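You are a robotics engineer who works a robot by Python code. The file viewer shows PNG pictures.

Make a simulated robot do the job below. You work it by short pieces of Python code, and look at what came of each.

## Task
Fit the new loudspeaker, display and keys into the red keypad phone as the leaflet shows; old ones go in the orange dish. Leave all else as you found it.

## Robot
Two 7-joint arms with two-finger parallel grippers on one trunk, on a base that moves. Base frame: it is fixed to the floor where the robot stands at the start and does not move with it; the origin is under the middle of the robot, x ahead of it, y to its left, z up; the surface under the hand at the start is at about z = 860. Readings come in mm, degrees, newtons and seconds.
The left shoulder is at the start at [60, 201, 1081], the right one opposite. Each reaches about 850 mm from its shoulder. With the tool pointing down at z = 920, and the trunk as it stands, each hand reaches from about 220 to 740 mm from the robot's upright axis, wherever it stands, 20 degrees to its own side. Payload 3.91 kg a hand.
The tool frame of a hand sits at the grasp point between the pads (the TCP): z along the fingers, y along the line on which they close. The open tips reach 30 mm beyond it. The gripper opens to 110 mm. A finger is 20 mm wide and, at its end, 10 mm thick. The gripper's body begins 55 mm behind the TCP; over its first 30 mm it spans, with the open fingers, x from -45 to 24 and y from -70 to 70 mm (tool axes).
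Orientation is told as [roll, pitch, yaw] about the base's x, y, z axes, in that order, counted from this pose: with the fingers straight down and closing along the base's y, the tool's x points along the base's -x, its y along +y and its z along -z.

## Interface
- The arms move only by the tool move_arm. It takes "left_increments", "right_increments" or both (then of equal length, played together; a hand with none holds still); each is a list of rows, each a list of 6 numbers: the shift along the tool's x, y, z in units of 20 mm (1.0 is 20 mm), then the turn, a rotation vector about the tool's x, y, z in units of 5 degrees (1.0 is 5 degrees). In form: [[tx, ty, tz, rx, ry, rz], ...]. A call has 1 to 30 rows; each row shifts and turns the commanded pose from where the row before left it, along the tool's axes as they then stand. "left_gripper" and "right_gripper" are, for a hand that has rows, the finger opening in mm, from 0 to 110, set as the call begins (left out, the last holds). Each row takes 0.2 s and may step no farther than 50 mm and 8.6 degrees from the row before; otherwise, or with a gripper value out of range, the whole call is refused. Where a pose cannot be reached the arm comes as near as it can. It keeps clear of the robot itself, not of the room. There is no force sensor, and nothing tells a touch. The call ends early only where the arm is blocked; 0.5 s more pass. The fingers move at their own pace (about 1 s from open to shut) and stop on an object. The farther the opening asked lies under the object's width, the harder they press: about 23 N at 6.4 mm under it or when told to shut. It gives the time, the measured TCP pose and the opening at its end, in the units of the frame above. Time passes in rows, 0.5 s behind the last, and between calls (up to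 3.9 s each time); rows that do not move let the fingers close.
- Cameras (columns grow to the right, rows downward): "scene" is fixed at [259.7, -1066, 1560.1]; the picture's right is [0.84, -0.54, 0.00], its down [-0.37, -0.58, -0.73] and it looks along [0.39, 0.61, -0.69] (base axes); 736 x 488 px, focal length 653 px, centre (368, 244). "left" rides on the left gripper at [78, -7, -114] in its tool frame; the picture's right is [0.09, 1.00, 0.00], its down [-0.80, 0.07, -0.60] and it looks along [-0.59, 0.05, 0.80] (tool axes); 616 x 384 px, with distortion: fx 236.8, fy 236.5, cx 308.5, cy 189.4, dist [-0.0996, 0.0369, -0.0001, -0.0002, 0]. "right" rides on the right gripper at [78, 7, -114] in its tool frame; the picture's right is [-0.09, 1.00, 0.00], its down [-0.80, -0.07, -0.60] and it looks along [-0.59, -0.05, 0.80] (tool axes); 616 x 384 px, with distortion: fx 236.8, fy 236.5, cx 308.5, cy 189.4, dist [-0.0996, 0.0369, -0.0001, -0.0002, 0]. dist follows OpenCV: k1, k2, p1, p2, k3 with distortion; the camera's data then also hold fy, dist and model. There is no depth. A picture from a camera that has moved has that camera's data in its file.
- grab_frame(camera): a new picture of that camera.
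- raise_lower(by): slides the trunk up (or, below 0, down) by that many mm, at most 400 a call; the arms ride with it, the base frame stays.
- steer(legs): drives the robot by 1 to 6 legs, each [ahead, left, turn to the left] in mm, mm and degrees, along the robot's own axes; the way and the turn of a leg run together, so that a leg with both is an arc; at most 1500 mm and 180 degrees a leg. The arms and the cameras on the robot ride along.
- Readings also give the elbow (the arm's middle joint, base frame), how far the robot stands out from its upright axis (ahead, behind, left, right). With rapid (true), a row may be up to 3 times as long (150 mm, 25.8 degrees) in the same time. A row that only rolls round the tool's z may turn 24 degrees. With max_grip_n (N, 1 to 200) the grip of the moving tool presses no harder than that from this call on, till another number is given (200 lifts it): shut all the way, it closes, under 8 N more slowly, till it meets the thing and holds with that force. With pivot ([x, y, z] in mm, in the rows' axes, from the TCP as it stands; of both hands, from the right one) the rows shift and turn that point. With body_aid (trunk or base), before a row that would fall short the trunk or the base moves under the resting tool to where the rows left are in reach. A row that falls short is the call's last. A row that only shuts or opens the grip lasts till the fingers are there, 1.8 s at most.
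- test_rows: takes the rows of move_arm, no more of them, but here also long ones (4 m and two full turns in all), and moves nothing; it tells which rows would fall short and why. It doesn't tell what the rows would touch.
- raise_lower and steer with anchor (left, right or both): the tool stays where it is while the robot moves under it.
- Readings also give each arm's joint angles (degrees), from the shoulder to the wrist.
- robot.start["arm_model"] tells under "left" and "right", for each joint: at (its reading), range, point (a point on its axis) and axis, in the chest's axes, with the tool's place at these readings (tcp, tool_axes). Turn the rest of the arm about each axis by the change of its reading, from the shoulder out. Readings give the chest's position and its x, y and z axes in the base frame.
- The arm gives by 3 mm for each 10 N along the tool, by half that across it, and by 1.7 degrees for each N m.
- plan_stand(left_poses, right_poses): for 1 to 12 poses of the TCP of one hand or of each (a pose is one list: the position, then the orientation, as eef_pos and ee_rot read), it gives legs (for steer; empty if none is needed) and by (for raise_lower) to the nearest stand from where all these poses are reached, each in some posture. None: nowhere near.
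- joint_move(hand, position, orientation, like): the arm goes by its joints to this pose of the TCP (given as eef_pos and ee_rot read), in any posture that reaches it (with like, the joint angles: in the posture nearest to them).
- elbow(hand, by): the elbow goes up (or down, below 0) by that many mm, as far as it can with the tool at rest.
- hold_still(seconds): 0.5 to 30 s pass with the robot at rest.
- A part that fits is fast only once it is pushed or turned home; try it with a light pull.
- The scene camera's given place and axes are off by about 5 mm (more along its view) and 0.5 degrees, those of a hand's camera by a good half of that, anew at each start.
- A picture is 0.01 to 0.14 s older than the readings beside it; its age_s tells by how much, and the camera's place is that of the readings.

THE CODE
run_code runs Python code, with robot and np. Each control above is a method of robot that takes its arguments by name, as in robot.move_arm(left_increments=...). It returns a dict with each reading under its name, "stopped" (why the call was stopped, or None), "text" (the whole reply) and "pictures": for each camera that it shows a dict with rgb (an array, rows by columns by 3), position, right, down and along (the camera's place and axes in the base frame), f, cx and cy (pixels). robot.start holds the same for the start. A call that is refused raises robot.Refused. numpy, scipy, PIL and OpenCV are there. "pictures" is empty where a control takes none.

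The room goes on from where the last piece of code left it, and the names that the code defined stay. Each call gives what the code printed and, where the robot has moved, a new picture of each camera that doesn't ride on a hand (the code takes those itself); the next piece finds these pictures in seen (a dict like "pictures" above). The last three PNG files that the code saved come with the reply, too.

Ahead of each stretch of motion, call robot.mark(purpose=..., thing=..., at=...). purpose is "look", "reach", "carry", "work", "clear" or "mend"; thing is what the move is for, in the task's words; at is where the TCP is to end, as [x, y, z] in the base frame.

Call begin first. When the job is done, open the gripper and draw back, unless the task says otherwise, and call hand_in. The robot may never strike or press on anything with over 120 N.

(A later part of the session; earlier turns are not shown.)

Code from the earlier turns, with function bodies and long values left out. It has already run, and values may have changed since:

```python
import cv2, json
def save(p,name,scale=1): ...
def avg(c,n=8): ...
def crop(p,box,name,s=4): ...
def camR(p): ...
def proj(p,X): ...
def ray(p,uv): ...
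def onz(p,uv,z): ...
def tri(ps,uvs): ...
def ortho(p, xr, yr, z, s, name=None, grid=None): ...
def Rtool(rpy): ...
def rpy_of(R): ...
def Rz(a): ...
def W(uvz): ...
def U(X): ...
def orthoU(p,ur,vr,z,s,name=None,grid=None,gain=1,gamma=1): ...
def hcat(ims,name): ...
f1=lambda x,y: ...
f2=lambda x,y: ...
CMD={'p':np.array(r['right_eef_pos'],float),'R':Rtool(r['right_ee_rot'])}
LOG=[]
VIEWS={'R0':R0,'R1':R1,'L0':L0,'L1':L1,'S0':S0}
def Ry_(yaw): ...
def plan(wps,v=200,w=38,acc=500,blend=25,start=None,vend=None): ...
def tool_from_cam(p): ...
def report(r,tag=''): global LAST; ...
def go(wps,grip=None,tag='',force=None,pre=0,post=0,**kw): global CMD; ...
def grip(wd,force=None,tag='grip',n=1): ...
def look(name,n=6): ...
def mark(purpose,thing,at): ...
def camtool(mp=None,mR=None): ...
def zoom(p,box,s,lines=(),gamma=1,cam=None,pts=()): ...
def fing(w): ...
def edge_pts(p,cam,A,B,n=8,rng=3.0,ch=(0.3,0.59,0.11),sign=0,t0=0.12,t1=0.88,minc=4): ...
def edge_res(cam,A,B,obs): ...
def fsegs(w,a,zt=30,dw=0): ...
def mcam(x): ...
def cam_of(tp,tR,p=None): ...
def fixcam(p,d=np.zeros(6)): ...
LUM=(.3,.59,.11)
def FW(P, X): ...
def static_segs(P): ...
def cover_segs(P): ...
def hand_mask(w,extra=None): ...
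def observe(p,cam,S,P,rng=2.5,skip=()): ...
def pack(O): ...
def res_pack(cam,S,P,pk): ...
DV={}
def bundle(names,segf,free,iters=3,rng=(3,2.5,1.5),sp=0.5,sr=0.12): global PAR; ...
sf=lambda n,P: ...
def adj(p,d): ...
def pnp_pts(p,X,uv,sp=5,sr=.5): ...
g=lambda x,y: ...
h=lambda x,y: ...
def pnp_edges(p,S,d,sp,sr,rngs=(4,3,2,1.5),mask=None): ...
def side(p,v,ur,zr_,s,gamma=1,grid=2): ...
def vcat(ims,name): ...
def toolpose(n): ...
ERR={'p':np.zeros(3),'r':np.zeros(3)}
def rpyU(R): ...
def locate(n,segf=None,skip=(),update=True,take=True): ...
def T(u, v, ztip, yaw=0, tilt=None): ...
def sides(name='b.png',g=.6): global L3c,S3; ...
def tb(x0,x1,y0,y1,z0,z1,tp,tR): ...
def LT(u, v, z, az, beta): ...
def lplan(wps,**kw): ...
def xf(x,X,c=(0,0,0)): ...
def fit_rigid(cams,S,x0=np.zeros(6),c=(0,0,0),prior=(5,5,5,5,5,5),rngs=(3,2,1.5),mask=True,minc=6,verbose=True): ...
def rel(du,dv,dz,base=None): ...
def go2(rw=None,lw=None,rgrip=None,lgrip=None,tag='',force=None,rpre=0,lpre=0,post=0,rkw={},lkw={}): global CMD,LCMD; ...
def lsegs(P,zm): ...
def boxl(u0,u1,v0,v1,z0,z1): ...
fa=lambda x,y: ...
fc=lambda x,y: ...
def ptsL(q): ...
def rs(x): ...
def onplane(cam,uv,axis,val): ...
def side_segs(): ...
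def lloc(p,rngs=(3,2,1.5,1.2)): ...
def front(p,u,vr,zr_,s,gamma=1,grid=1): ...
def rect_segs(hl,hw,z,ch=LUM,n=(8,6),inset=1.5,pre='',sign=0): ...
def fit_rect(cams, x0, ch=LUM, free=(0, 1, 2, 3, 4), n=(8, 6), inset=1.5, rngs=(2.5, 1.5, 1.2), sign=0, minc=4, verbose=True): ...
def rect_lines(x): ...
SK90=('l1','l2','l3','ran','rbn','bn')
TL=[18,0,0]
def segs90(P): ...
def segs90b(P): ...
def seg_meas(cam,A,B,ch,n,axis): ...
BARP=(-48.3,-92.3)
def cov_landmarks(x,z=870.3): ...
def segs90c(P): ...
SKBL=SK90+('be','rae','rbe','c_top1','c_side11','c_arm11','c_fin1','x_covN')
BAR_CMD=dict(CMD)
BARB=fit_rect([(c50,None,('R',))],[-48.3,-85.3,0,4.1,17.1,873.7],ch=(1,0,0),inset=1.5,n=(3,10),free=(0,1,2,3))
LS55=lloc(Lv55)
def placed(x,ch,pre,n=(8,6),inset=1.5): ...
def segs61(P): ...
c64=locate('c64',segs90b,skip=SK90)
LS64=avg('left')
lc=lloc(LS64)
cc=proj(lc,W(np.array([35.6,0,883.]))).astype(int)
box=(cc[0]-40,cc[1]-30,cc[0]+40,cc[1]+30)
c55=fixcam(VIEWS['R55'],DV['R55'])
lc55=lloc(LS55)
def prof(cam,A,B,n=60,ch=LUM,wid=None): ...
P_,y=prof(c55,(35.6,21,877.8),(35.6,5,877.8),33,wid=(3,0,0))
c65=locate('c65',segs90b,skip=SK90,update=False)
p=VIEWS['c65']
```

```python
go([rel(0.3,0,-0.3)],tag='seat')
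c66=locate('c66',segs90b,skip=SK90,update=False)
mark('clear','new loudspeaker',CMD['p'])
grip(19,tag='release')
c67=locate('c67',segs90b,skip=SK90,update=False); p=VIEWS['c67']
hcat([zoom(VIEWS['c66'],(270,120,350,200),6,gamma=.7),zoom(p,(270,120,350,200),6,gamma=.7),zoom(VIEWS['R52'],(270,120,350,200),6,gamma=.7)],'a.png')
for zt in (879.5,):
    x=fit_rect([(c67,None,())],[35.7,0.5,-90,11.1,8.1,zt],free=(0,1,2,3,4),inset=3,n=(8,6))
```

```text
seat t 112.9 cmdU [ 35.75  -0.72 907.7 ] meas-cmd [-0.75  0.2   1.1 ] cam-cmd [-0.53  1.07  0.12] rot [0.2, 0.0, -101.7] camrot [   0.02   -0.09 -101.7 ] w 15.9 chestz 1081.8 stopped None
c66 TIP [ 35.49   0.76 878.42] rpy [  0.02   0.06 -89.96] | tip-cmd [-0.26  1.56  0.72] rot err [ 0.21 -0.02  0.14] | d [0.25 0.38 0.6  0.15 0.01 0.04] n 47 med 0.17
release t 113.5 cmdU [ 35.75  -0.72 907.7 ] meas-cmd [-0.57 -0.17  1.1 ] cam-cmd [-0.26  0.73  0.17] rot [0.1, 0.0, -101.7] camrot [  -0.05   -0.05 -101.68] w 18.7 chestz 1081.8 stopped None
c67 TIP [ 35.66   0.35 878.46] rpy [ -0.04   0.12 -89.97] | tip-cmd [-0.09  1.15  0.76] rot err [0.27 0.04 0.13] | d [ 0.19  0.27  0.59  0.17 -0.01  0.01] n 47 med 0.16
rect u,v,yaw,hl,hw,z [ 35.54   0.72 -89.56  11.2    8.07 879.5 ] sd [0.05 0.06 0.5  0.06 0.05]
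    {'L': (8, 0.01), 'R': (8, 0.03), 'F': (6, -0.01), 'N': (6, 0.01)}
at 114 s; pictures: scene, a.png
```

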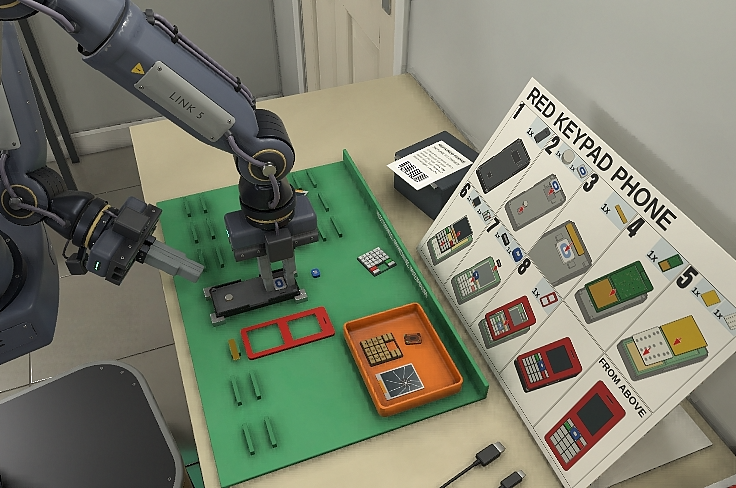

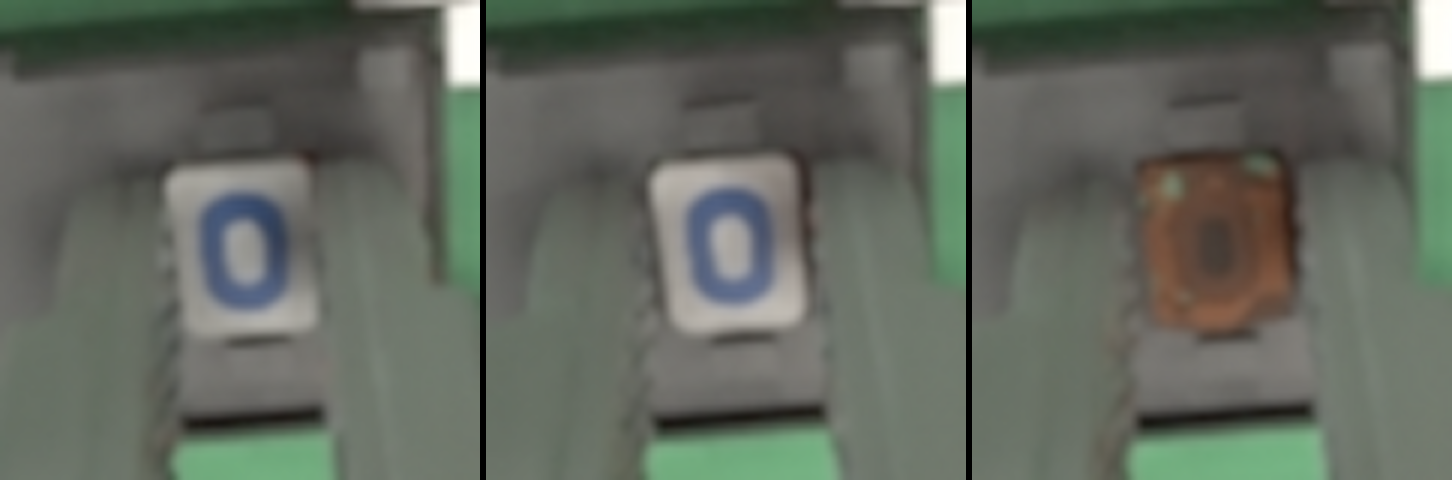

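```python
import matplotlib
```

```text
Traceback (most recent call last):
  File "code84", line 1, in <module>
    import matplotlib
ModuleNotFoundError: No module named 'matplotlib'
at 114 s; pictures: none, as the robot has not moved
```

```python
from scipy.ndimage import gaussian_filter1d as g1
def ext(cam,u,z,vr,ch=LUM,wid=2.5):
    P_,y=prof(cam,(u,vr[0],z),(u,vr[1],z),int(abs(vr[1]-vr[0])*20)+1,ch=ch,wid=(wid,0,0)); return P_[:,1],y
for nme,cm in (('c65',c65),('c66',c66),('c67',c67),('R52',fixcam(VIEWS['R52'],DV['R52'])),('R53',fixcam(VIEWS['R53'],DV['R53']))):
    v_,y=ext(cm,35.6,879.5,(24,-24)); y=g1(y,5); dy=np.gradient(y,v_)
    def am(a,lo,hi,sg): m=(v_>lo)&(v_<hi); return round(float(v_[m][np.argmax(sg*a[m])]),2)
    print(nme,'post line',am(y,17,22,-1),'near',am(dy,10,13.5,-1),'ring',am(dy,6.5,10,1),am(dy,3,6.5,-1),am(dy,-6,-2,1),am(dy,-9,-6,-1),'far',am(dy,-13,-9,1),'shadow',am(y,-14,-10,-1))
```

```text
c65 post line 19.1 near 11.3 ring 7.6 3.8 -4.0 -7.8 far -11.1 shadow -12.2
c66 post line 19.3 near 11.85 ring 8.2 4.45 -3.4 -7.15 far -10.6 shadow -11.75
c67 post line 19.15 near 12.0 ring 8.45 4.6 -3.2 -6.75 far -10.5 shadow -11.75
R52 post line 18.65 near 11.0 ring 7.6 6.0 -2.05 -7.4 far -10.95 shadow -11.9
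R53 post line 19.1 near 11.35 ring 7.5 6.3 -2.05 -7.2 far -10.55 shadow -11.35
at 114 s; pictures: none, as the robot has not moved
```

```python
print(BAR_CMD, U(BAR_CMD['p']+BAR_CMD['R']@[0,0,30]), BARB, BARP)
for z in (885,895,905):
    pp,RR=T(-48.7,-92.4,z,-90,TL); cm=cam_of(pp,RR,VIEWS['c67'])
    print(z,U(cm['position']).round(0),proj(cm,W(np.array([[35.6,11,879.5],[35.6,-11,879.5]]))).round(0).tolist())
print(LOG[-40:] if isinstance(LOG,list) and len(str(LOG[-1]))<300 else type(LOG))
```

```text
{'p': array([ 396.70378176, -554.62395713,  902.62343489]), 'R': array([[ 0.19110993,  0.97935561,  0.06587544],
       [ 0.93138284, -0.2021148 ,  0.3027798 ],
       [ 0.3098435 ,  0.00349103, -0.95078116]])} [-48.3 -93.4 874.1] [-48.97883104 -85.50013028  -0.33087811   4.26026059  17.1        873.7       ] (-48.3, -92.3)
885 [ -43.  -61. 1047.] [[437.0, -22.0], [434.0, 20.0]]
895 [ -43.  -61. 1057.] [[429.0, -13.0], [427.0, 26.0]]
905 [ -43.  -61. 1067.] [[422.0, -6.0], [421.0, 31.0]]
<class 'list'>
at 114 s; pictures: none, as the robot has not moved
```

```python
mark('reach','brass bar',BAR_CMD['p'])
ERR['p']=np.array([-0.2,1.3,0.75])
go([rel(0,0,16),T(-15,-55,896,-90,[11,0,0])],tag='on the way',blend=10)
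c68=locate('c68',segs90b,skip=SK90,update=False); p=VIEWS['c68']
print(U(c68['position']))
LS68=avg('left'); S68=avg('scene')
x=fit_rect([(c68,None,())],[35.7,0.5,-90,11.1,8.1,879.5],free=(0,1,2,3,4),inset=3,n=(8,6))
x=fit_rect([(c68,None,()),(c67,None,())],[35.7,0.5,-90,11.1,8.1,879.5],free=(0,1,2,3,4,5),inset=3,n=(8,6))
hcat([orthoU(c68,(15,62),(-32,32),879.5,11,grid=4,gamma=.7),zoom(LS68,box,9,gamma=.7).rotate(180)],'a.png'); save(p,'b.png',2)
```

```text
on the way t 115.0 cmdU [-14.81 -61.95 924.71] meas-cmd [0.01 0.15 0.59] cam-cmd [0.87 0.56 0.54] rot [0.2, 10.6, -101.5] camrot [   0.21   10.48 -101.56] w 18.7 chestz 1081.8 stopped None
c68 TIP [-14.05 -55.03 896.99] rpy [  0.16  10.54 -89.86] | tip-cmd [0.75 1.27 1.74] rot err [-0.31 -0.15  0.21] | d [-0.18  0.87  1.23  0.06  0.06 -0.01] n 65 med 0.17
[  -9.0984364    -1.65348743 1053.79675319]
rect u,v,yaw,hl,hw,z [ 35.41   0.6  -89.57  11.06   8.02 879.5 ] sd [0.05 0.05 0.42 0.05 0.05]
    {'L': (8, 0.02), 'R': (8, -0.01), 'F': (6, -0.01), 'N': (6, -0.03)}
rect u,v,yaw,hl,hw,z [ 35.51   0.59 -89.57  11.14   8.06 879.2 ] sd [0.04 0.05 0.33 0.04 0.03 0.12]
    {'L': (8, 0.07), 'R': (8, -0.0), 'F': (6, 0.09), 'N': (6, 0.05)}
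    {'L': (8, -0.06), 'R': (8, 0.03), 'F': (6, -0.15), 'N': (6, -0.07)}
at 115 s; pictures: scene, a.png, b.png
```

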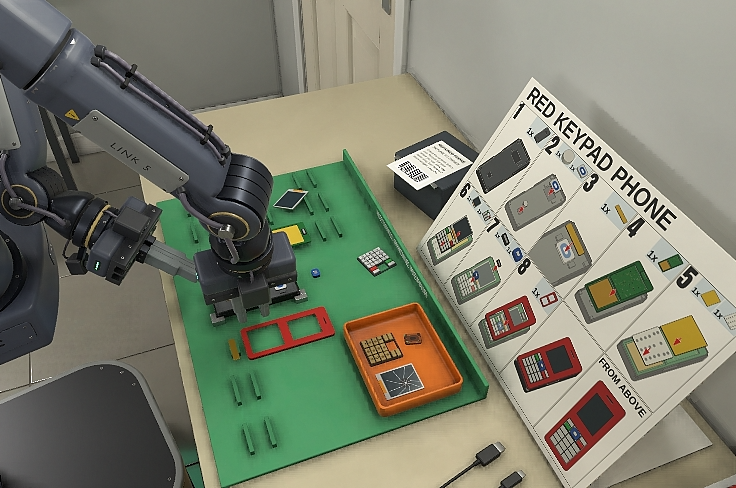

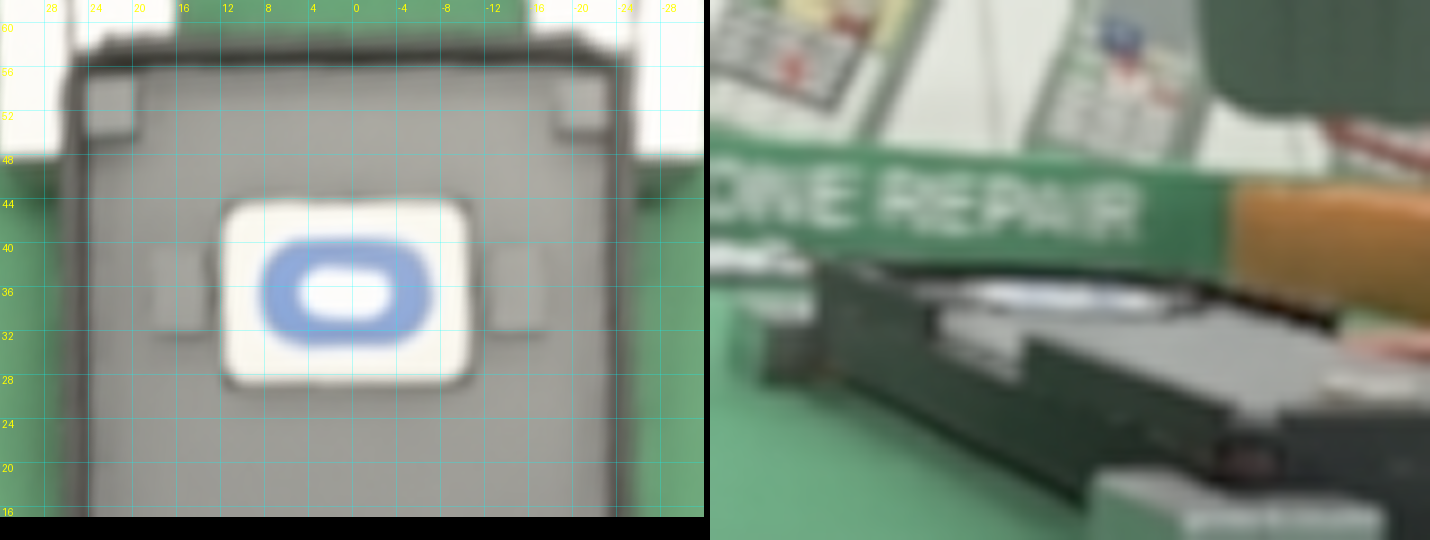

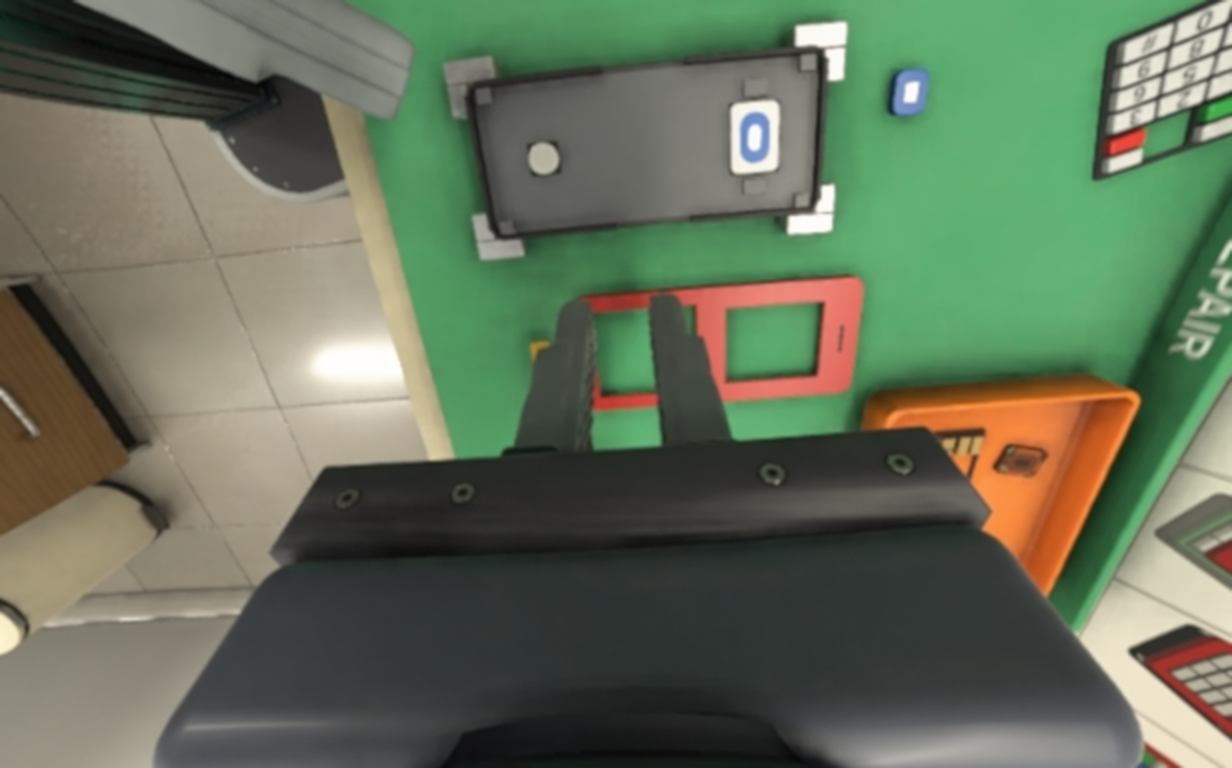

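```python
TL2=[10,0,0]
ERR['p']=np.array([0.0,1.1,1.0]); ERR['r']=np.array([0.0,-0.05,0.15])
go([T(-49,-92.4,892,-90,TL2),T(-49,-92.4,881,-90,TL2)],grip=13,tag='over bar',blend=8,vend=200)
c69=locate('c69',segs90c,skip=SKBL); p=VIEWS['c69']
x=fit_rect([(c69,p['w'],())],[-49,-85.5,-90,17.1,4.2,873.7],free=(0,1,2,3,4),inset=1.5,n=(12,4),ch=np.array([1,0,0.]))
hcat([zoom(p,(260,100,360,200),8,gamma=.8,lines=rect_lines(x),cam=c69)],'a.png')
```

```text
over bar t 116.2 cmdU [-48.99 -98.71 909.54] meas-cmd [-0.89  0.22  0.46] cam-cmd [0.02 0.28 0.1 ] rot [-0.2, 10.1, -101.6] camrot [  -0.13   10.12 -101.54] w 12.9 chestz 1081.8 stopped None
c69 TIP [-48.69 -92.53 879.94] rpy [  0.05  10.49 -89.8 ] | tip-cmd [ 0.31  0.97 -0.06] rot err [ 0.49 -0.1   0.34] | d [ 0.28  0.44 -0.21  0.38 -0.17  0.  ] n 52 med 0.17
rect u,v,yaw,hl,hw,z [-49.49 -85.37 -92.77  16.92   4.2  873.7 ] sd [0.12 0.09 0.69 0.09 0.07]
    {'L': (10, 0.08), 'R': (5, -0.0), 'F': (3, -0.07), 'N': (4, 0.01)}
at 116 s; pictures: scene, a.png
```

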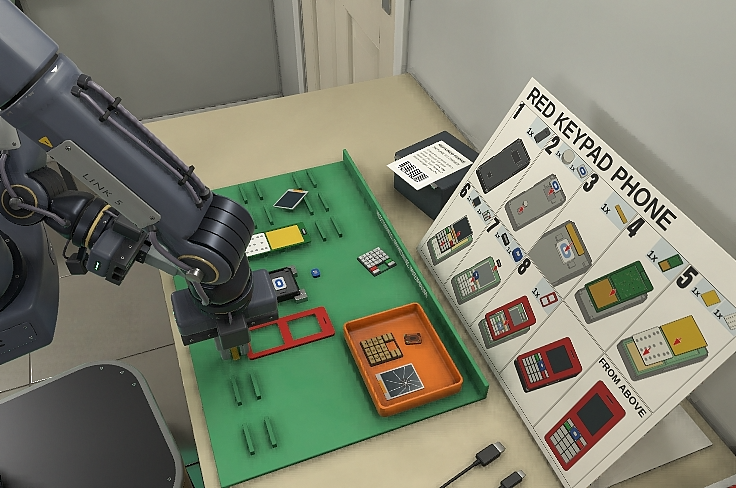

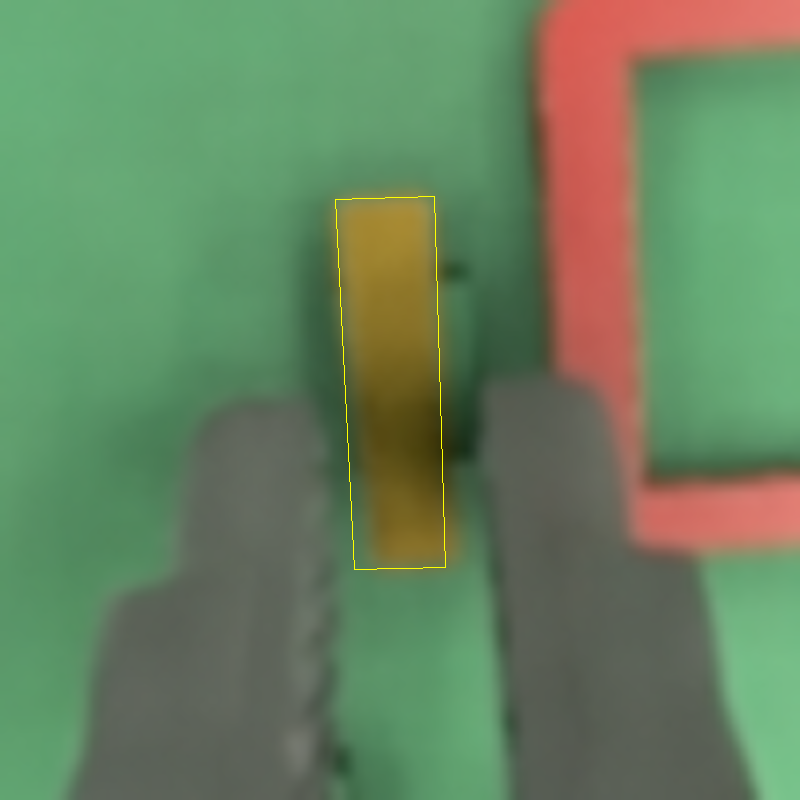

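```python
RG=np.array([1,-1,0.])
x=fit_rect([(c69,None,())],[-49,-85.5,-90,17.1,4.2,873.7],free=(0,1,2,3,4),inset=1.5,n=(12,4),ch=RG)
BAR69=x
assert abs(x[0]+49)<1 and abs(x[2]+90)<2
ERR['p']=np.array([0.25,1.0,0.55]); ERR['r']=np.array([0.2,-0.05,0.25])
go([T(x[0],x[1]-7.0,874.55,-90,TL2)],tag='down',vend=80,acc=250)
c70=locate('c70',segs90c,skip=SKBL,update=False); p=VIEWS['c70']
x=fit_rect([(c70,None,())],[-49,-85.5,-90,17.1,4.2,873.7],free=(0,1,2,3,4),inset=1.5,n=(12,4),ch=RG)
hcat([zoom(p,(260,100,360,200),7,gamma=.8,lines=rect_lines(x),cam=c70),zoom(VIEWS['R50'],(260,100,360,200),7,gamma=.8)],'a.png')
```

```text
rect u,v,yaw,hl,hw,z [-48.94 -85.34 -89.79  17.02   4.16 873.7 ] sd [0.05 0.07 0.28 0.07 0.05]
    {'L': (12, 0.03), 'R': (12, -0.03), 'F': (4, -0.02), 'N': (4, 0.01)}
down t 117.0 cmdU [-49.19 -98.45 903.56] meas-cmd [ 0.1  -0.38  0.84] cam-cmd [-0.63 -0.24  0.31] rot [-0.5, 9.8, -102.3] camrot [  -0.36    9.61 -102.17] w 12.9 chestz 1081.8 stopped None
c70 TIP [-49.06 -92.44 874.39] rpy [ -0.17  10.02 -90.35] | tip-cmd [0.14 0.9  0.39] rot err [ 0.22  0.12 -0.07] | d [ 0.82  1.03  0.06  0.41 -0.19  0.08] n 53 med 0.17
rect u,v,yaw,hl,hw,z [-48.87 -85.47 -89.72  17.09   4.11 873.7 ] sd [0.04 0.07 0.26 0.07 0.04]
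    {'L': (12, 0.01), 'R': (12, -0.0), 'F': (4, 0.0), 'N': (4, 0.0)}
at 117 s; pictures: scene, a.png
```

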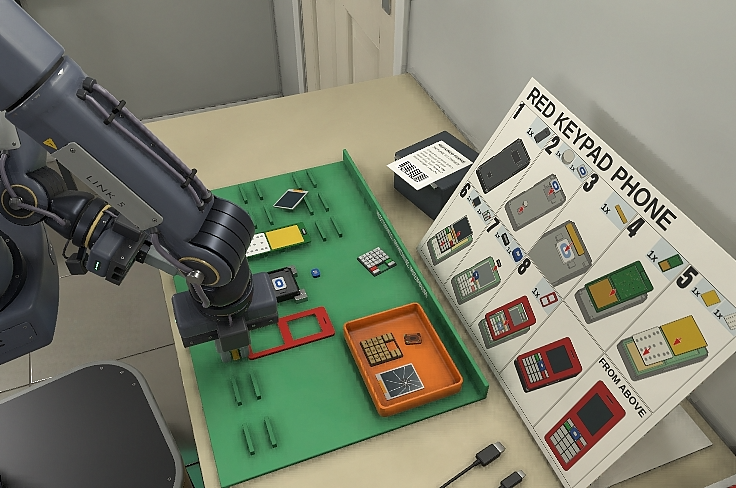

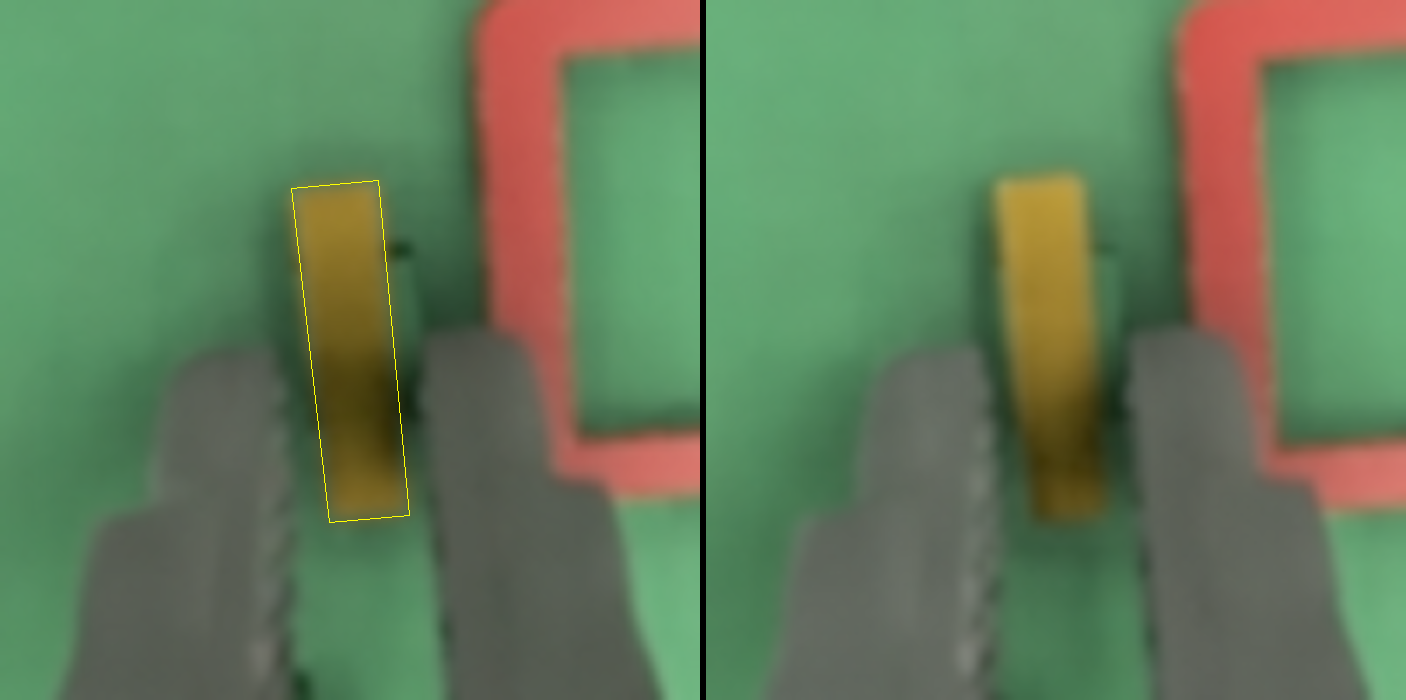

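```python
grip(0,force=8,tag='close')
c71=locate('c71',segs90c,skip=SKBL,update=False); p=VIEWS['c71']
x=fit_rect([(c71,p['w'],())],[-49,-85.5,-90,17.1,4.1,873.7],free=(0,1,2,3),inset=1.5,n=(12,4),ch=RG)
hcat([zoom(p,(260,100,360,200),7,gamma=.8,lines=rect_lines(x),cam=c71),zoom(VIEWS['R49'],(260,100,360,200),7,gamma=.8)],'a.png')
```

```text
close t 118.0 cmdU [-49.19 -98.45 903.56] meas-cmd [ 0.35 -0.13  0.94] cam-cmd [0.82 0.79 0.11] rot [-0.1, 9.8, -102.0] camrot [   0.01    9.47 -102.1 ] w 7.4 chestz 1081.8 stopped None
c71 TIP [-48.63 -92.31 874.49] rpy [  0.18   9.92 -90.3 ] | tip-cmd [0.57 1.03 0.49] rot err [ 0.12 -0.22 -0.08] | d [-0.38  0.18  0.36  0.45 -0.17  0.06] n 52 med 0.18
rect u,v,yaw,hl,hw,z [-49.01 -85.22 -90.82  16.93   4.1  873.7 ] sd [0.31 0.11 1.37 0.11]
    {'L': (4, -0.2), 'R': (4, -0.21), 'F': (1, 0.0), 'N': (4, -0.01)}
at 118 s; pictures: scene, a.png
```

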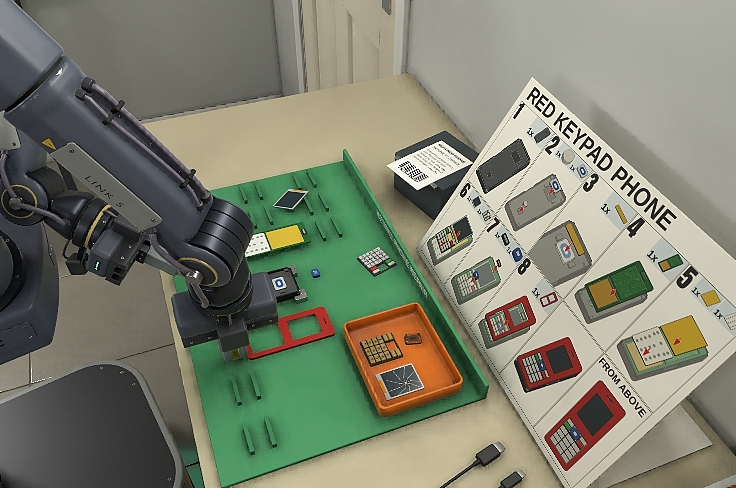

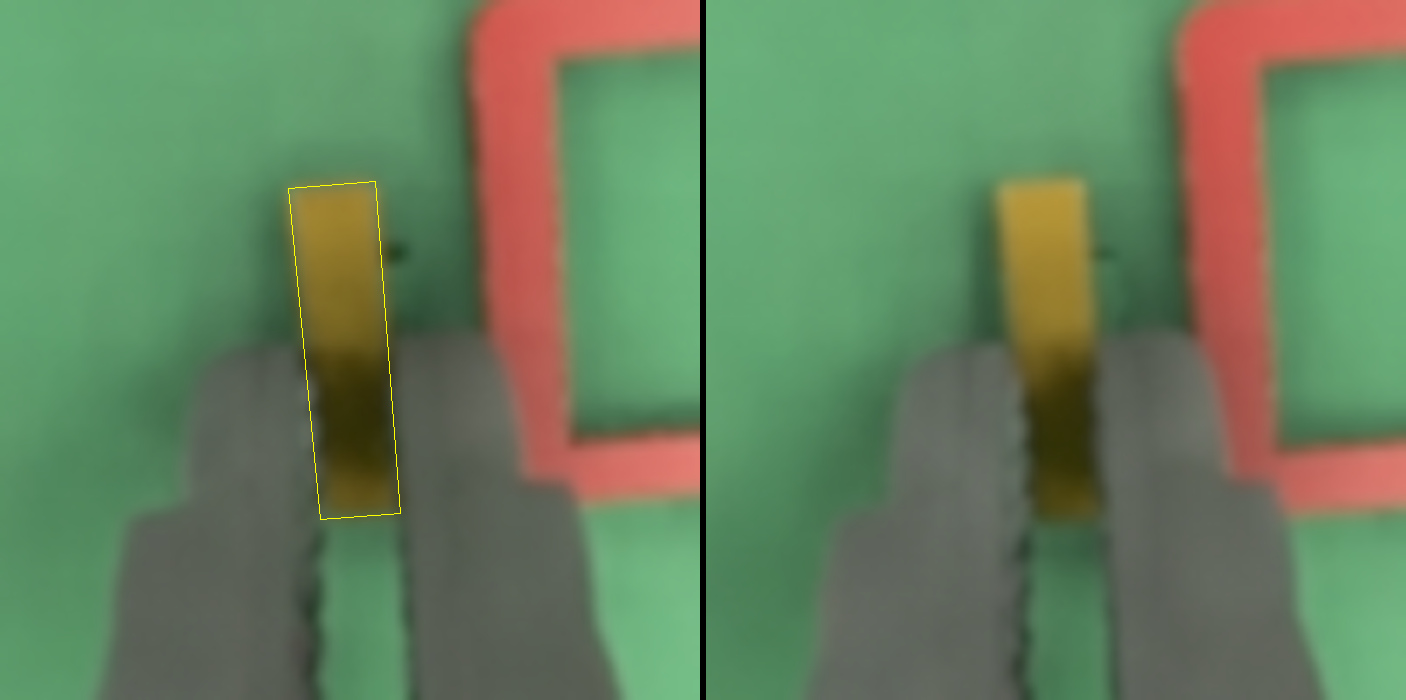

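```python
mark('carry','brass bar',T(35.45,-6.5,881.2,-90,TL2)[0])
go([rel(0,0,7)],tag='lift',acc=200)
p=look('c72')
hcat([zoom(p,(260,100,360,200),7,gamma=.8),zoom(VIEWS['c71'],(260,100,360,200),7,gamma=.8)],'a.png')
```

```text
lift t 118.7 cmdU [-49.19 -98.45 910.56] meas-cmd [-0.02  1.64  0.04] cam-cmd [ 0.34  2.76 -0.25] rot [-0.1, 9.8, -101.9] camrot [  -0.01    9.63 -102.01] w 7.4 chestz 1081.8 stopped None
at 119 s; pictures: scene, a.png
```

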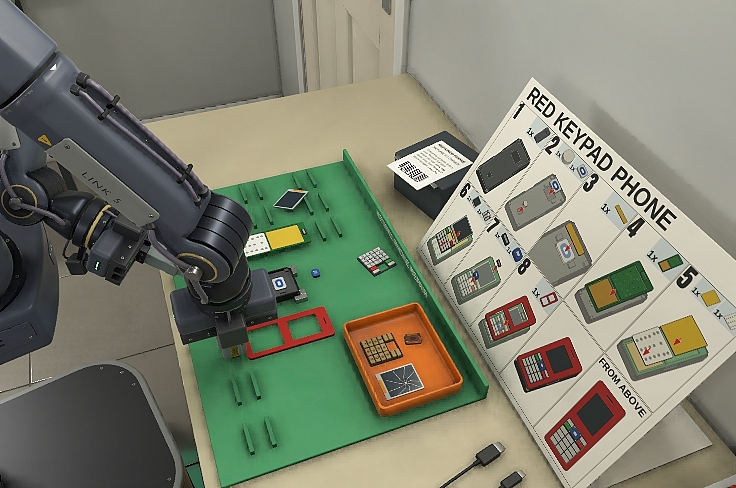

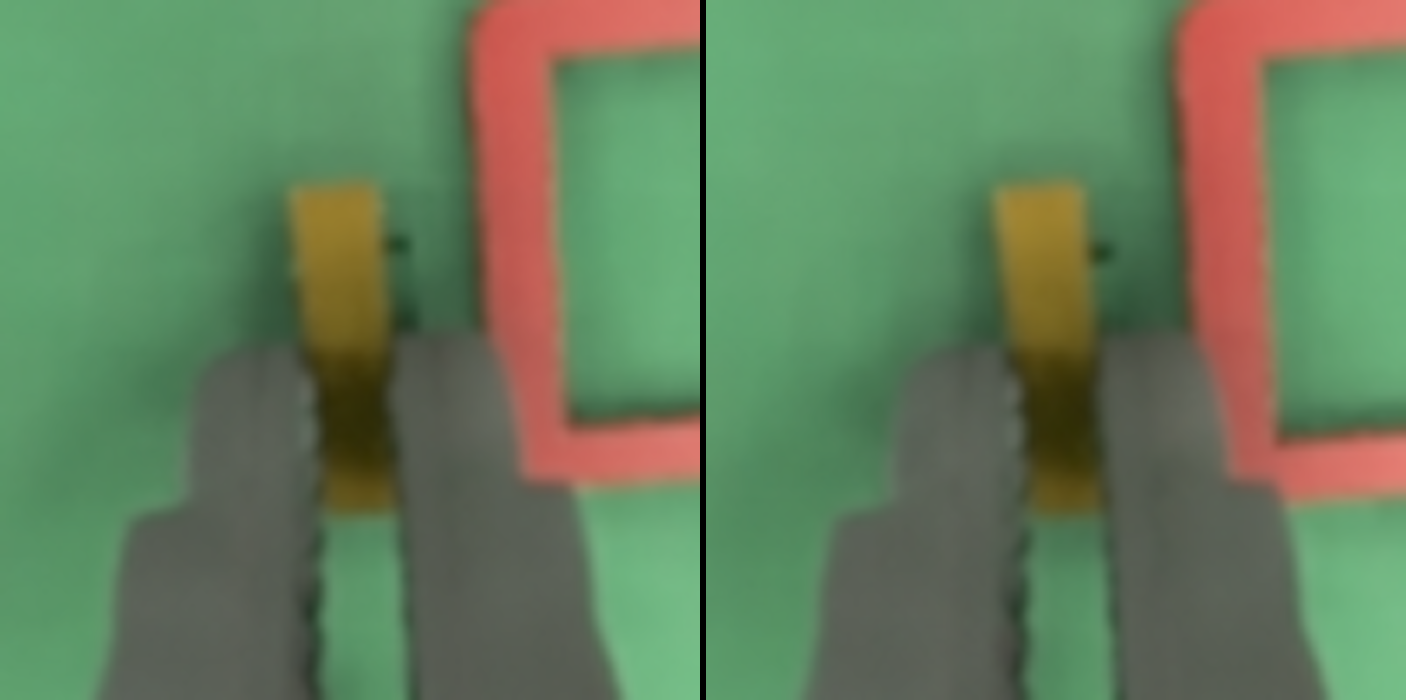

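```python
ERR['p']=np.array([0.1,1.2,0.8]); ERR['r']=np.array([0.15,-0.05,0.1])
go([rel(0,0,14),T(35.45,-6.5,897,-90,TL2),T(35.45,-6.5,885.5,-90,TL2)],tag='over posts',blend=10,v=150,vend=150)
c73=locate('c73',segs90b,skip=SK90); p=VIEWS['c73']
tp,tR=toolpose('c73'); tip=U(tp+tR@[0,0,30])
x=fit_rect([(c73,None,())],[tip[0],tip[1]+7,-90,17.1,4.1,tip[2]-0.8],free=(0,1,2,3),inset=1.5,n=(12,4),ch=np.array([1,0,-1.]))
LS73=avg('left')
hcat([zoom(p,(260,100,360,200),7,gamma=.8,lines=rect_lines(x),cam=c73),zoom(LS73,box,9,gamma=.7).rotate(180)],'a.png')
```

```text
over posts t 120.6 cmdU [ 35.37 -12.83 914.26] meas-cmd [ 0.29  0.3  -0.26] cam-cmd [1.56 0.99 0.33] rot [-0.1, 10.1, -101.7] camrot [  -0.14   10.08 -101.62] w 7.4 chestz 1081.8 stopped None
c73 TIP [ 35.34  -6.92 885.58] rpy [ -0.1   10.17 -89.89] | tip-cmd [-0.01  0.78  0.88] rot err [0.32 0.05 0.22] | d [-1.53 -0.38  0.52  0.09 -0.04  0.01] n 49 med 0.17
rect u,v,yaw,hl,hw,z [ 35.19   0.1  -89.58  16.95   4.1  884.78] sd [0.08 0.07 0.32 0.07]
    {'L': (9, 0.63), 'R': (11, 0.31), 'F': (4, -0.04), 'N': (4, 0.03)}
at 121 s; pictures: scene, a.png
```

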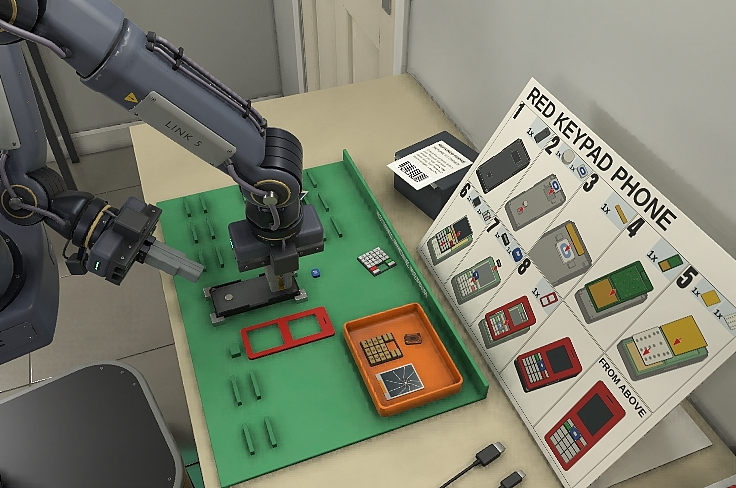

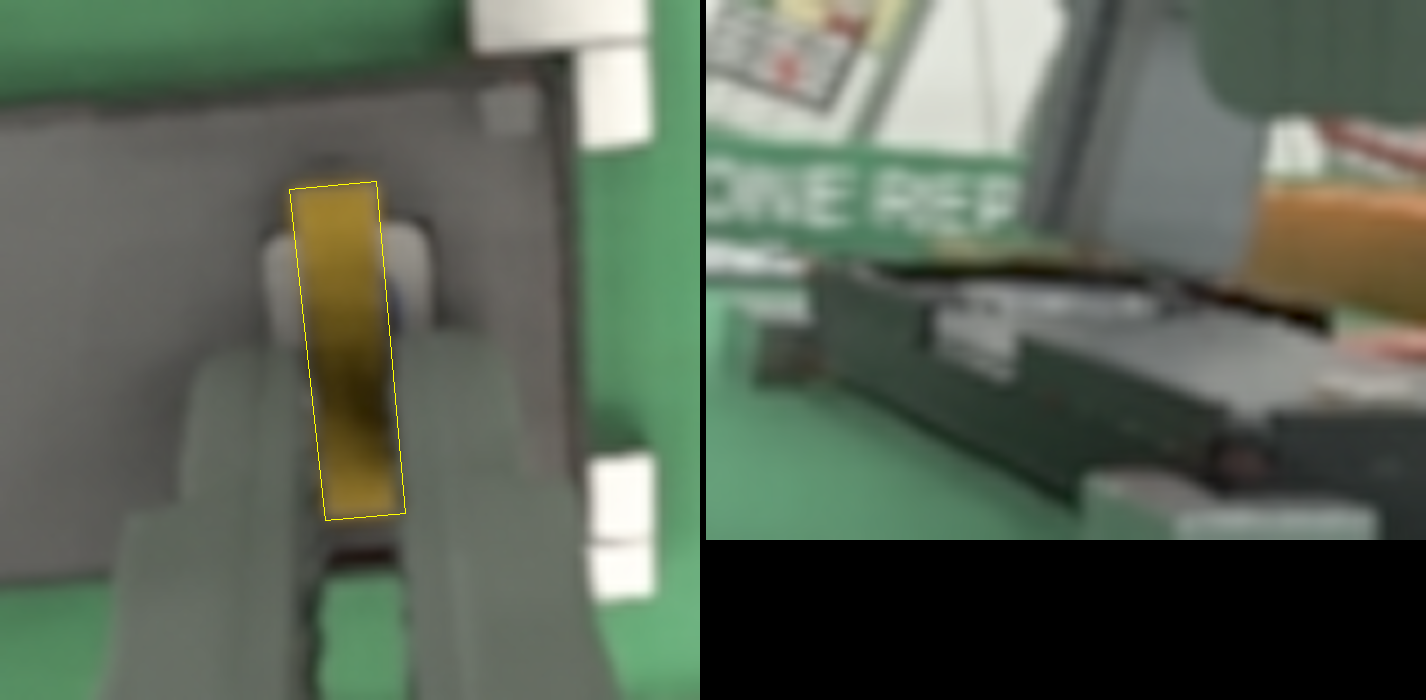

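```python
go([T(35.55,-6.6,881.2,-90,TL2)],tag='lower',vend=50,acc=150)
c74=locate('c74',segs90b,skip=SK90,update=False); p=VIEWS['c74']
tp,tR=toolpose('c74'); tip=U(tp+tR@[0,0,30])
x=fit_rect([(c74,None,())],[tip[0],tip[1]+7,-90,17.1,4.1,tip[2]-0.8],free=(0,1,2,3,4),inset=1.5,n=(12,4),ch=np.array([1,0,-1.]))
LS74=avg('left')
hcat([zoom(p,(260,100,360,200),7,gamma=.8,lines=rect_lines(x),cam=c74),zoom(LS74,box,9,gamma=.7).rotate(180)],'a.png')
for nme in ('R36','R37','R45','R46'):
    cm=fixcam(VIEWS[nme],DV[nme]); print(nme)
    x=fit_rect([(cm,None,())],[35.5,0.3,-90,17.1,4.1,880.3],free=(0,1,2,3,4),inset=1.5,n=(12,4),ch=np.array([1,-.5,-.5]))
```

```text
lower t 121.5 cmdU [ 35.52 -12.42 909.89] meas-cmd [-0.49 -0.04  1.01] cam-cmd [ 0.7  -0.36  1.44] rot [-0.3, 9.7, -102.1] camrot [  -0.19    9.63 -102.13] w 7.4 chestz 1081.8 stopped None
c74 TIP [ 35.84  -6.35 882.03] rpy [ -0.23   9.84 -90.36] | tip-cmd [0.28 1.03 1.71] rot err [ 0.15  0.28 -0.1 ] | d [-0.29  1.31  0.26  0.2   0.04  0.06] n 48 med 0.16
rect u,v,yaw,hl,hw,z [ 35.65   0.66 -91.35  16.95   3.65 881.23] sd [0.05 0.07 0.31 0.07 0.05]
    {'L': (12, -0.0), 'R': (12, 0.07), 'F': (4, 0.0), 'N': (4, -0.03)}
R36
rect u,v,yaw,hl,hw,z [ 36.49  -0.25 -90.12  17.04   3.91 880.3 ] sd [0.06 0.08 0.32 0.08 0.06]
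    {'L': (12, -0.1), 'R': (12, 0.0), 'F': (4, -0.0), 'N': (4, -0.02)}
R37
rect u,v,yaw,hl,hw,z [ 35.48  -0.19 -89.81  17.09   4.08 880.3 ] sd [0.05 0.08 0.28 0.08 0.05]
    {'L': (12, -0.01), 'R': (12, -0.02), 'F': (4, 0.01), 'N': (4, 0.01)}
R45
rect u,v,yaw,hl,hw,z [ 36.49  -0.34 -89.86  17.03   4.08 880.3 ] sd [0.05 0.06 0.25 0.06 0.05]
    {'L': (12, 0.01), 'R': (12, 0.01), 'F': (4, 0.02), 'N': (4, 0.02)}
R46
rect u,v,yaw,hl,hw,z [ 36.47  -0.29 -90.07  16.94   4.1  880.3 ] sd [0.05 0.07 0.25 0.07 0.05]
    {'L': (12, -0.03), 'R': (12, -0.01), 'F': (4, -0.04), 'N': (4, -0.02)}
at 122 s; pictures: scene, a.png
```

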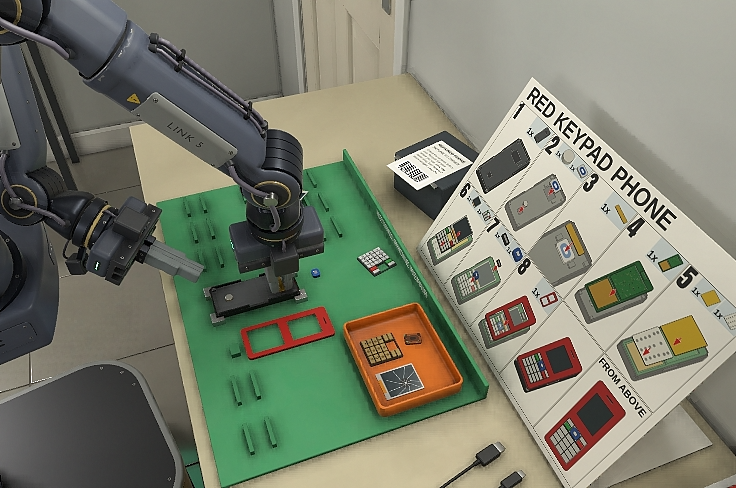

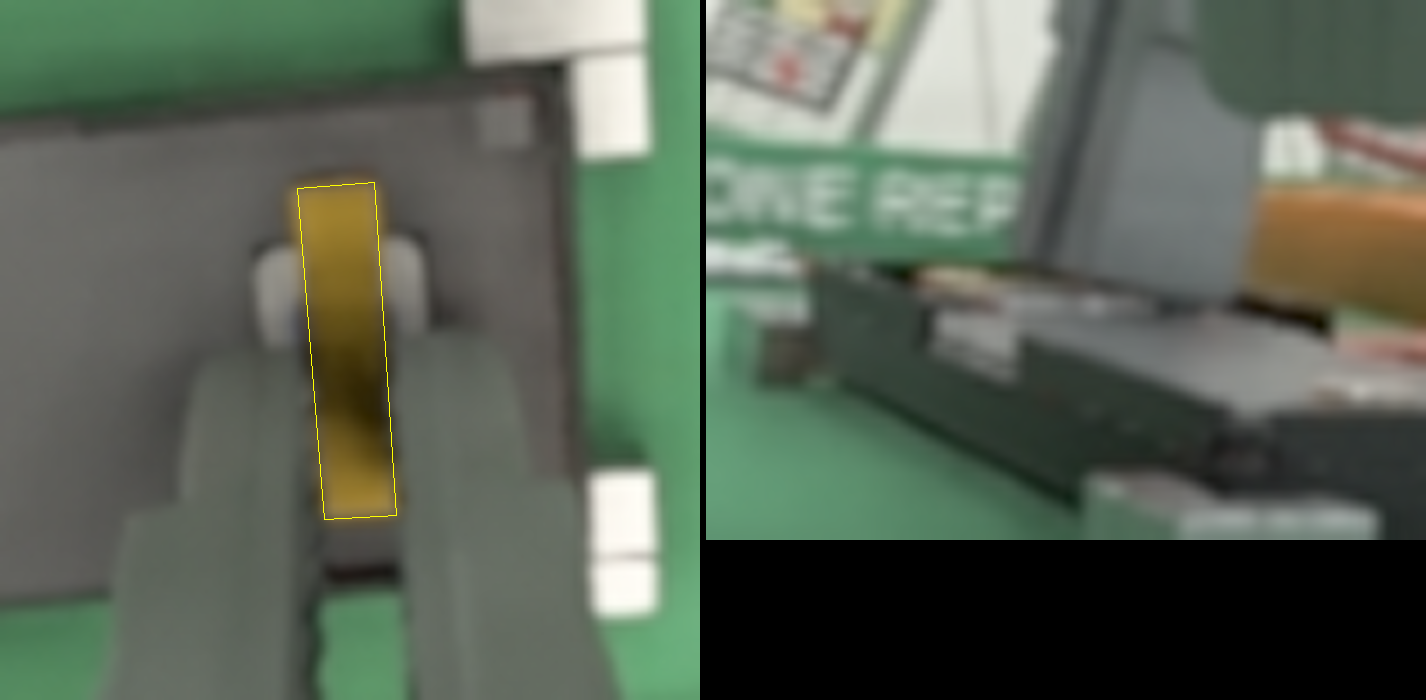

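```python
grip(12,tag='release')
c75=locate('c75',segs90b,skip=SK90,update=False); p=VIEWS['c75']
BCH=np.array([1,-.5,-.5])
x=fit_rect([(c75,None,())],[35.6,0.6,-90,17.1,4.1,880.3],free=(0,1,2,3,4),inset=1.5,n=(12,4),ch=BCH)
LS75=avg('left')
hcat([zoom(p,(260,100,360,200),7,gamma=.8,lines=rect_lines(x),cam=c75),zoom(LS75,box,9,gamma=.7).rotate(180)],'a.png')
```

```text
release t 122.5 cmdU [ 35.52 -12.42 909.89] meas-cmd [ 1.   -0.34 -0.79] cam-cmd [-0.7   1.11  1.17] rot [0.1, 9.6, -102.1] camrot [   0.21    9.46 -102.01] w 12.7 chestz 1081.8 stopped None
c75 TIP [ 35.47  -6.34 881.22] rpy [  0.33   9.56 -90.29] | tip-cmd [-0.1   1.04  0.9 ] rot err [-0.12 -0.28 -0.12] | d [ 0.45 -0.01 -0.26  0.11 -0.12 -0.02] n 48 med 0.15
rect u,v,yaw,hl,hw,z [ 35.63  -0.18 -90.19  17.13   3.93 880.3 ] sd [0.05 0.07 0.32 0.07 0.05]
    {'L': (12, 0.07), 'R': (12, 0.02), 'F': (4, -0.02), 'N': (4, 0.0)}
at 123 s; pictures: scene, a.png
```

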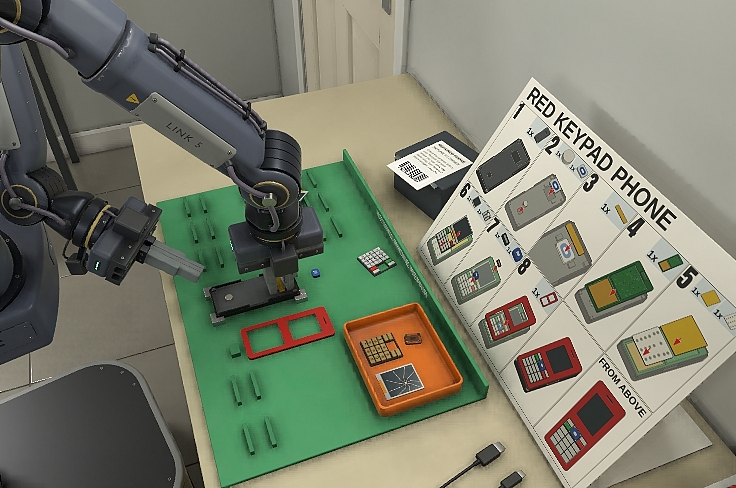

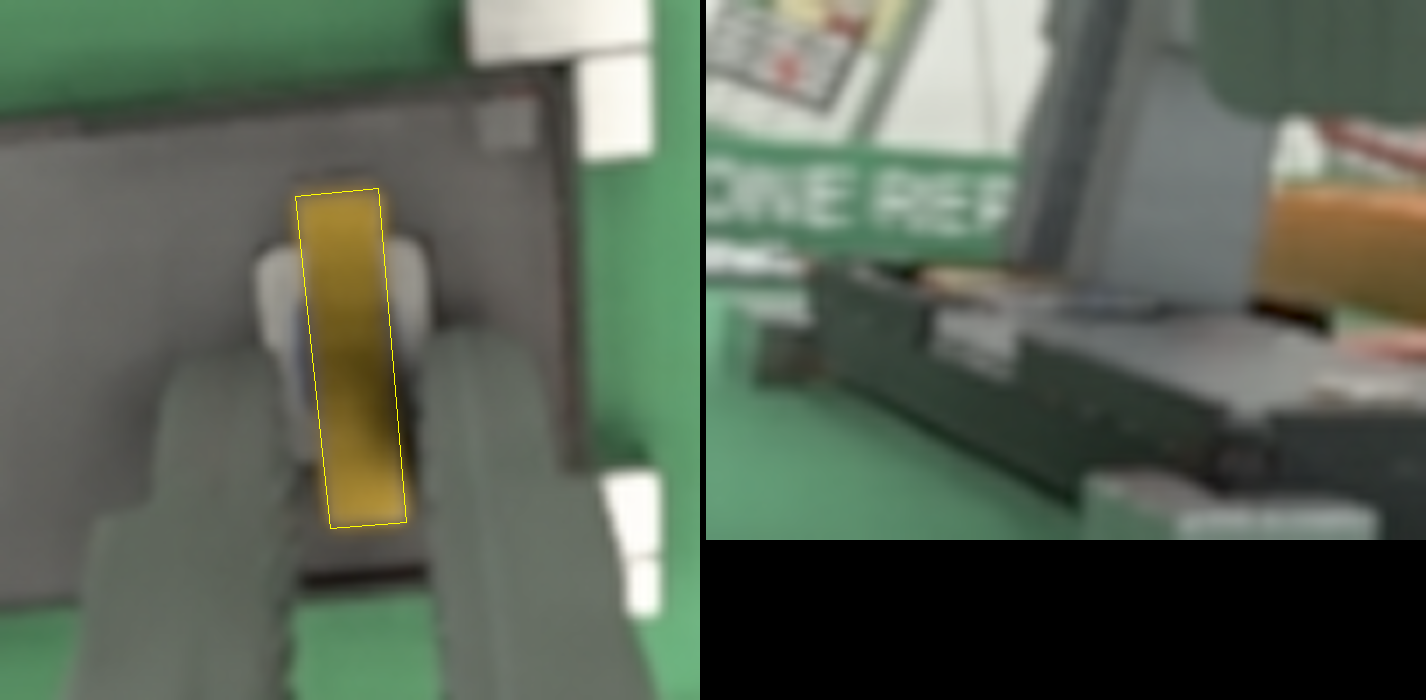

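```python
ERR['p']=np.array([0.0,1.1,0.75]); ERR['r']=np.array([0.15,0,0.1])
mark('work','brass bar',T(35.5,0.4,880.9,-90)[0])
go([rel(0,0,2.5),T(35.5,0.4,884.5,-90)],tag='level',blend=2,acc=250)
c76=locate('c76',segs90b,skip=SK90); p=VIEWS['c76']
x=fit_rect([(c76,p['w'],())],[35.6,0.,-90,17.1,4.0,880.3],free=(0,1,2,3,4),inset=1.5,n=(12,4),ch=BCH)
x=fit_rect([(c76,p['w'],()),(c75,None,())],[35.6,0.,-90,17.1,4.0,880.3],free=(0,1,2,3,4,5),inset=1.5,n=(12,4),ch=BCH)
LS76=avg('left',16); lc=lloc(LS76)
hcat([zoom(p,(260,100,360,200),7,gamma=.8),zoom(VIEWS['R39'],(260,100,360,200),7,gamma=.8)],'a.png')
def barlines(u,v,z): return [W(np.array([[u-4,v+17,z],[u+4,v+17,z],[u+4,v-17,z],[u-4,v-17,z],[u-4,v+17,z]]))]
hcat([zoom(LS76,box,9,gamma=.7).rotate(180),zoom(LS76,box,9,gamma=.7,lines=barlines(35.6,0,880.3),cam=lc).rotate(180)],'b.png')
```

```text
level t 123.8 cmdU [ 35.5   -0.62 913.75] meas-cmd [-0.73  0.26 -0.15] cam-cmd [ 1.04 -0.06 -0.49] rot [-0.3, 0.0, -101.8] camrot [  -0.2    -0.17 -101.67] w 12.8 chestz 1081.8 stopped None
c76 TIP [ 35.59   0.24 884.68] rpy [ -0.2    0.1  -89.98] | tip-cmd [0.09 0.94 0.93] rot err [0.25 0.2  0.12] | d [-0.85  0.88  1.42  0.27  0.   -0.02] n 49 med 0.13
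rect u,v,yaw,hl,hw,z [ 35.69  -0.32 -90.54  17.3    3.98 880.3 ] sd [0.08 0.08 0.37 0.08 0.07]
    {'L': (4, 0.02), 'R': (8, 0.01), 'F': (4, -0.01), 'N': (4, -0.04)}
rect u,v,yaw,hl,hw,z [ 35.67  -0.05 -90.41  17.16   3.94 880.76] sd [0.05 0.21 0.23 0.08 0.05 0.49]
    {'L': (4, -0.11), 'R': (8, 0.02), 'F': (4, -0.12), 'N': (4, -0.14)}
    {'L': (12, 0.13), 'R': (12, 0.05), 'F': (4, 0.11), 'N': (4, 0.09)}
[-0.72 -1.06 -1.13  0.21 -0.25  0.12] 77 0.14
at 124 s; pictures: scene, a.png, b.png
```

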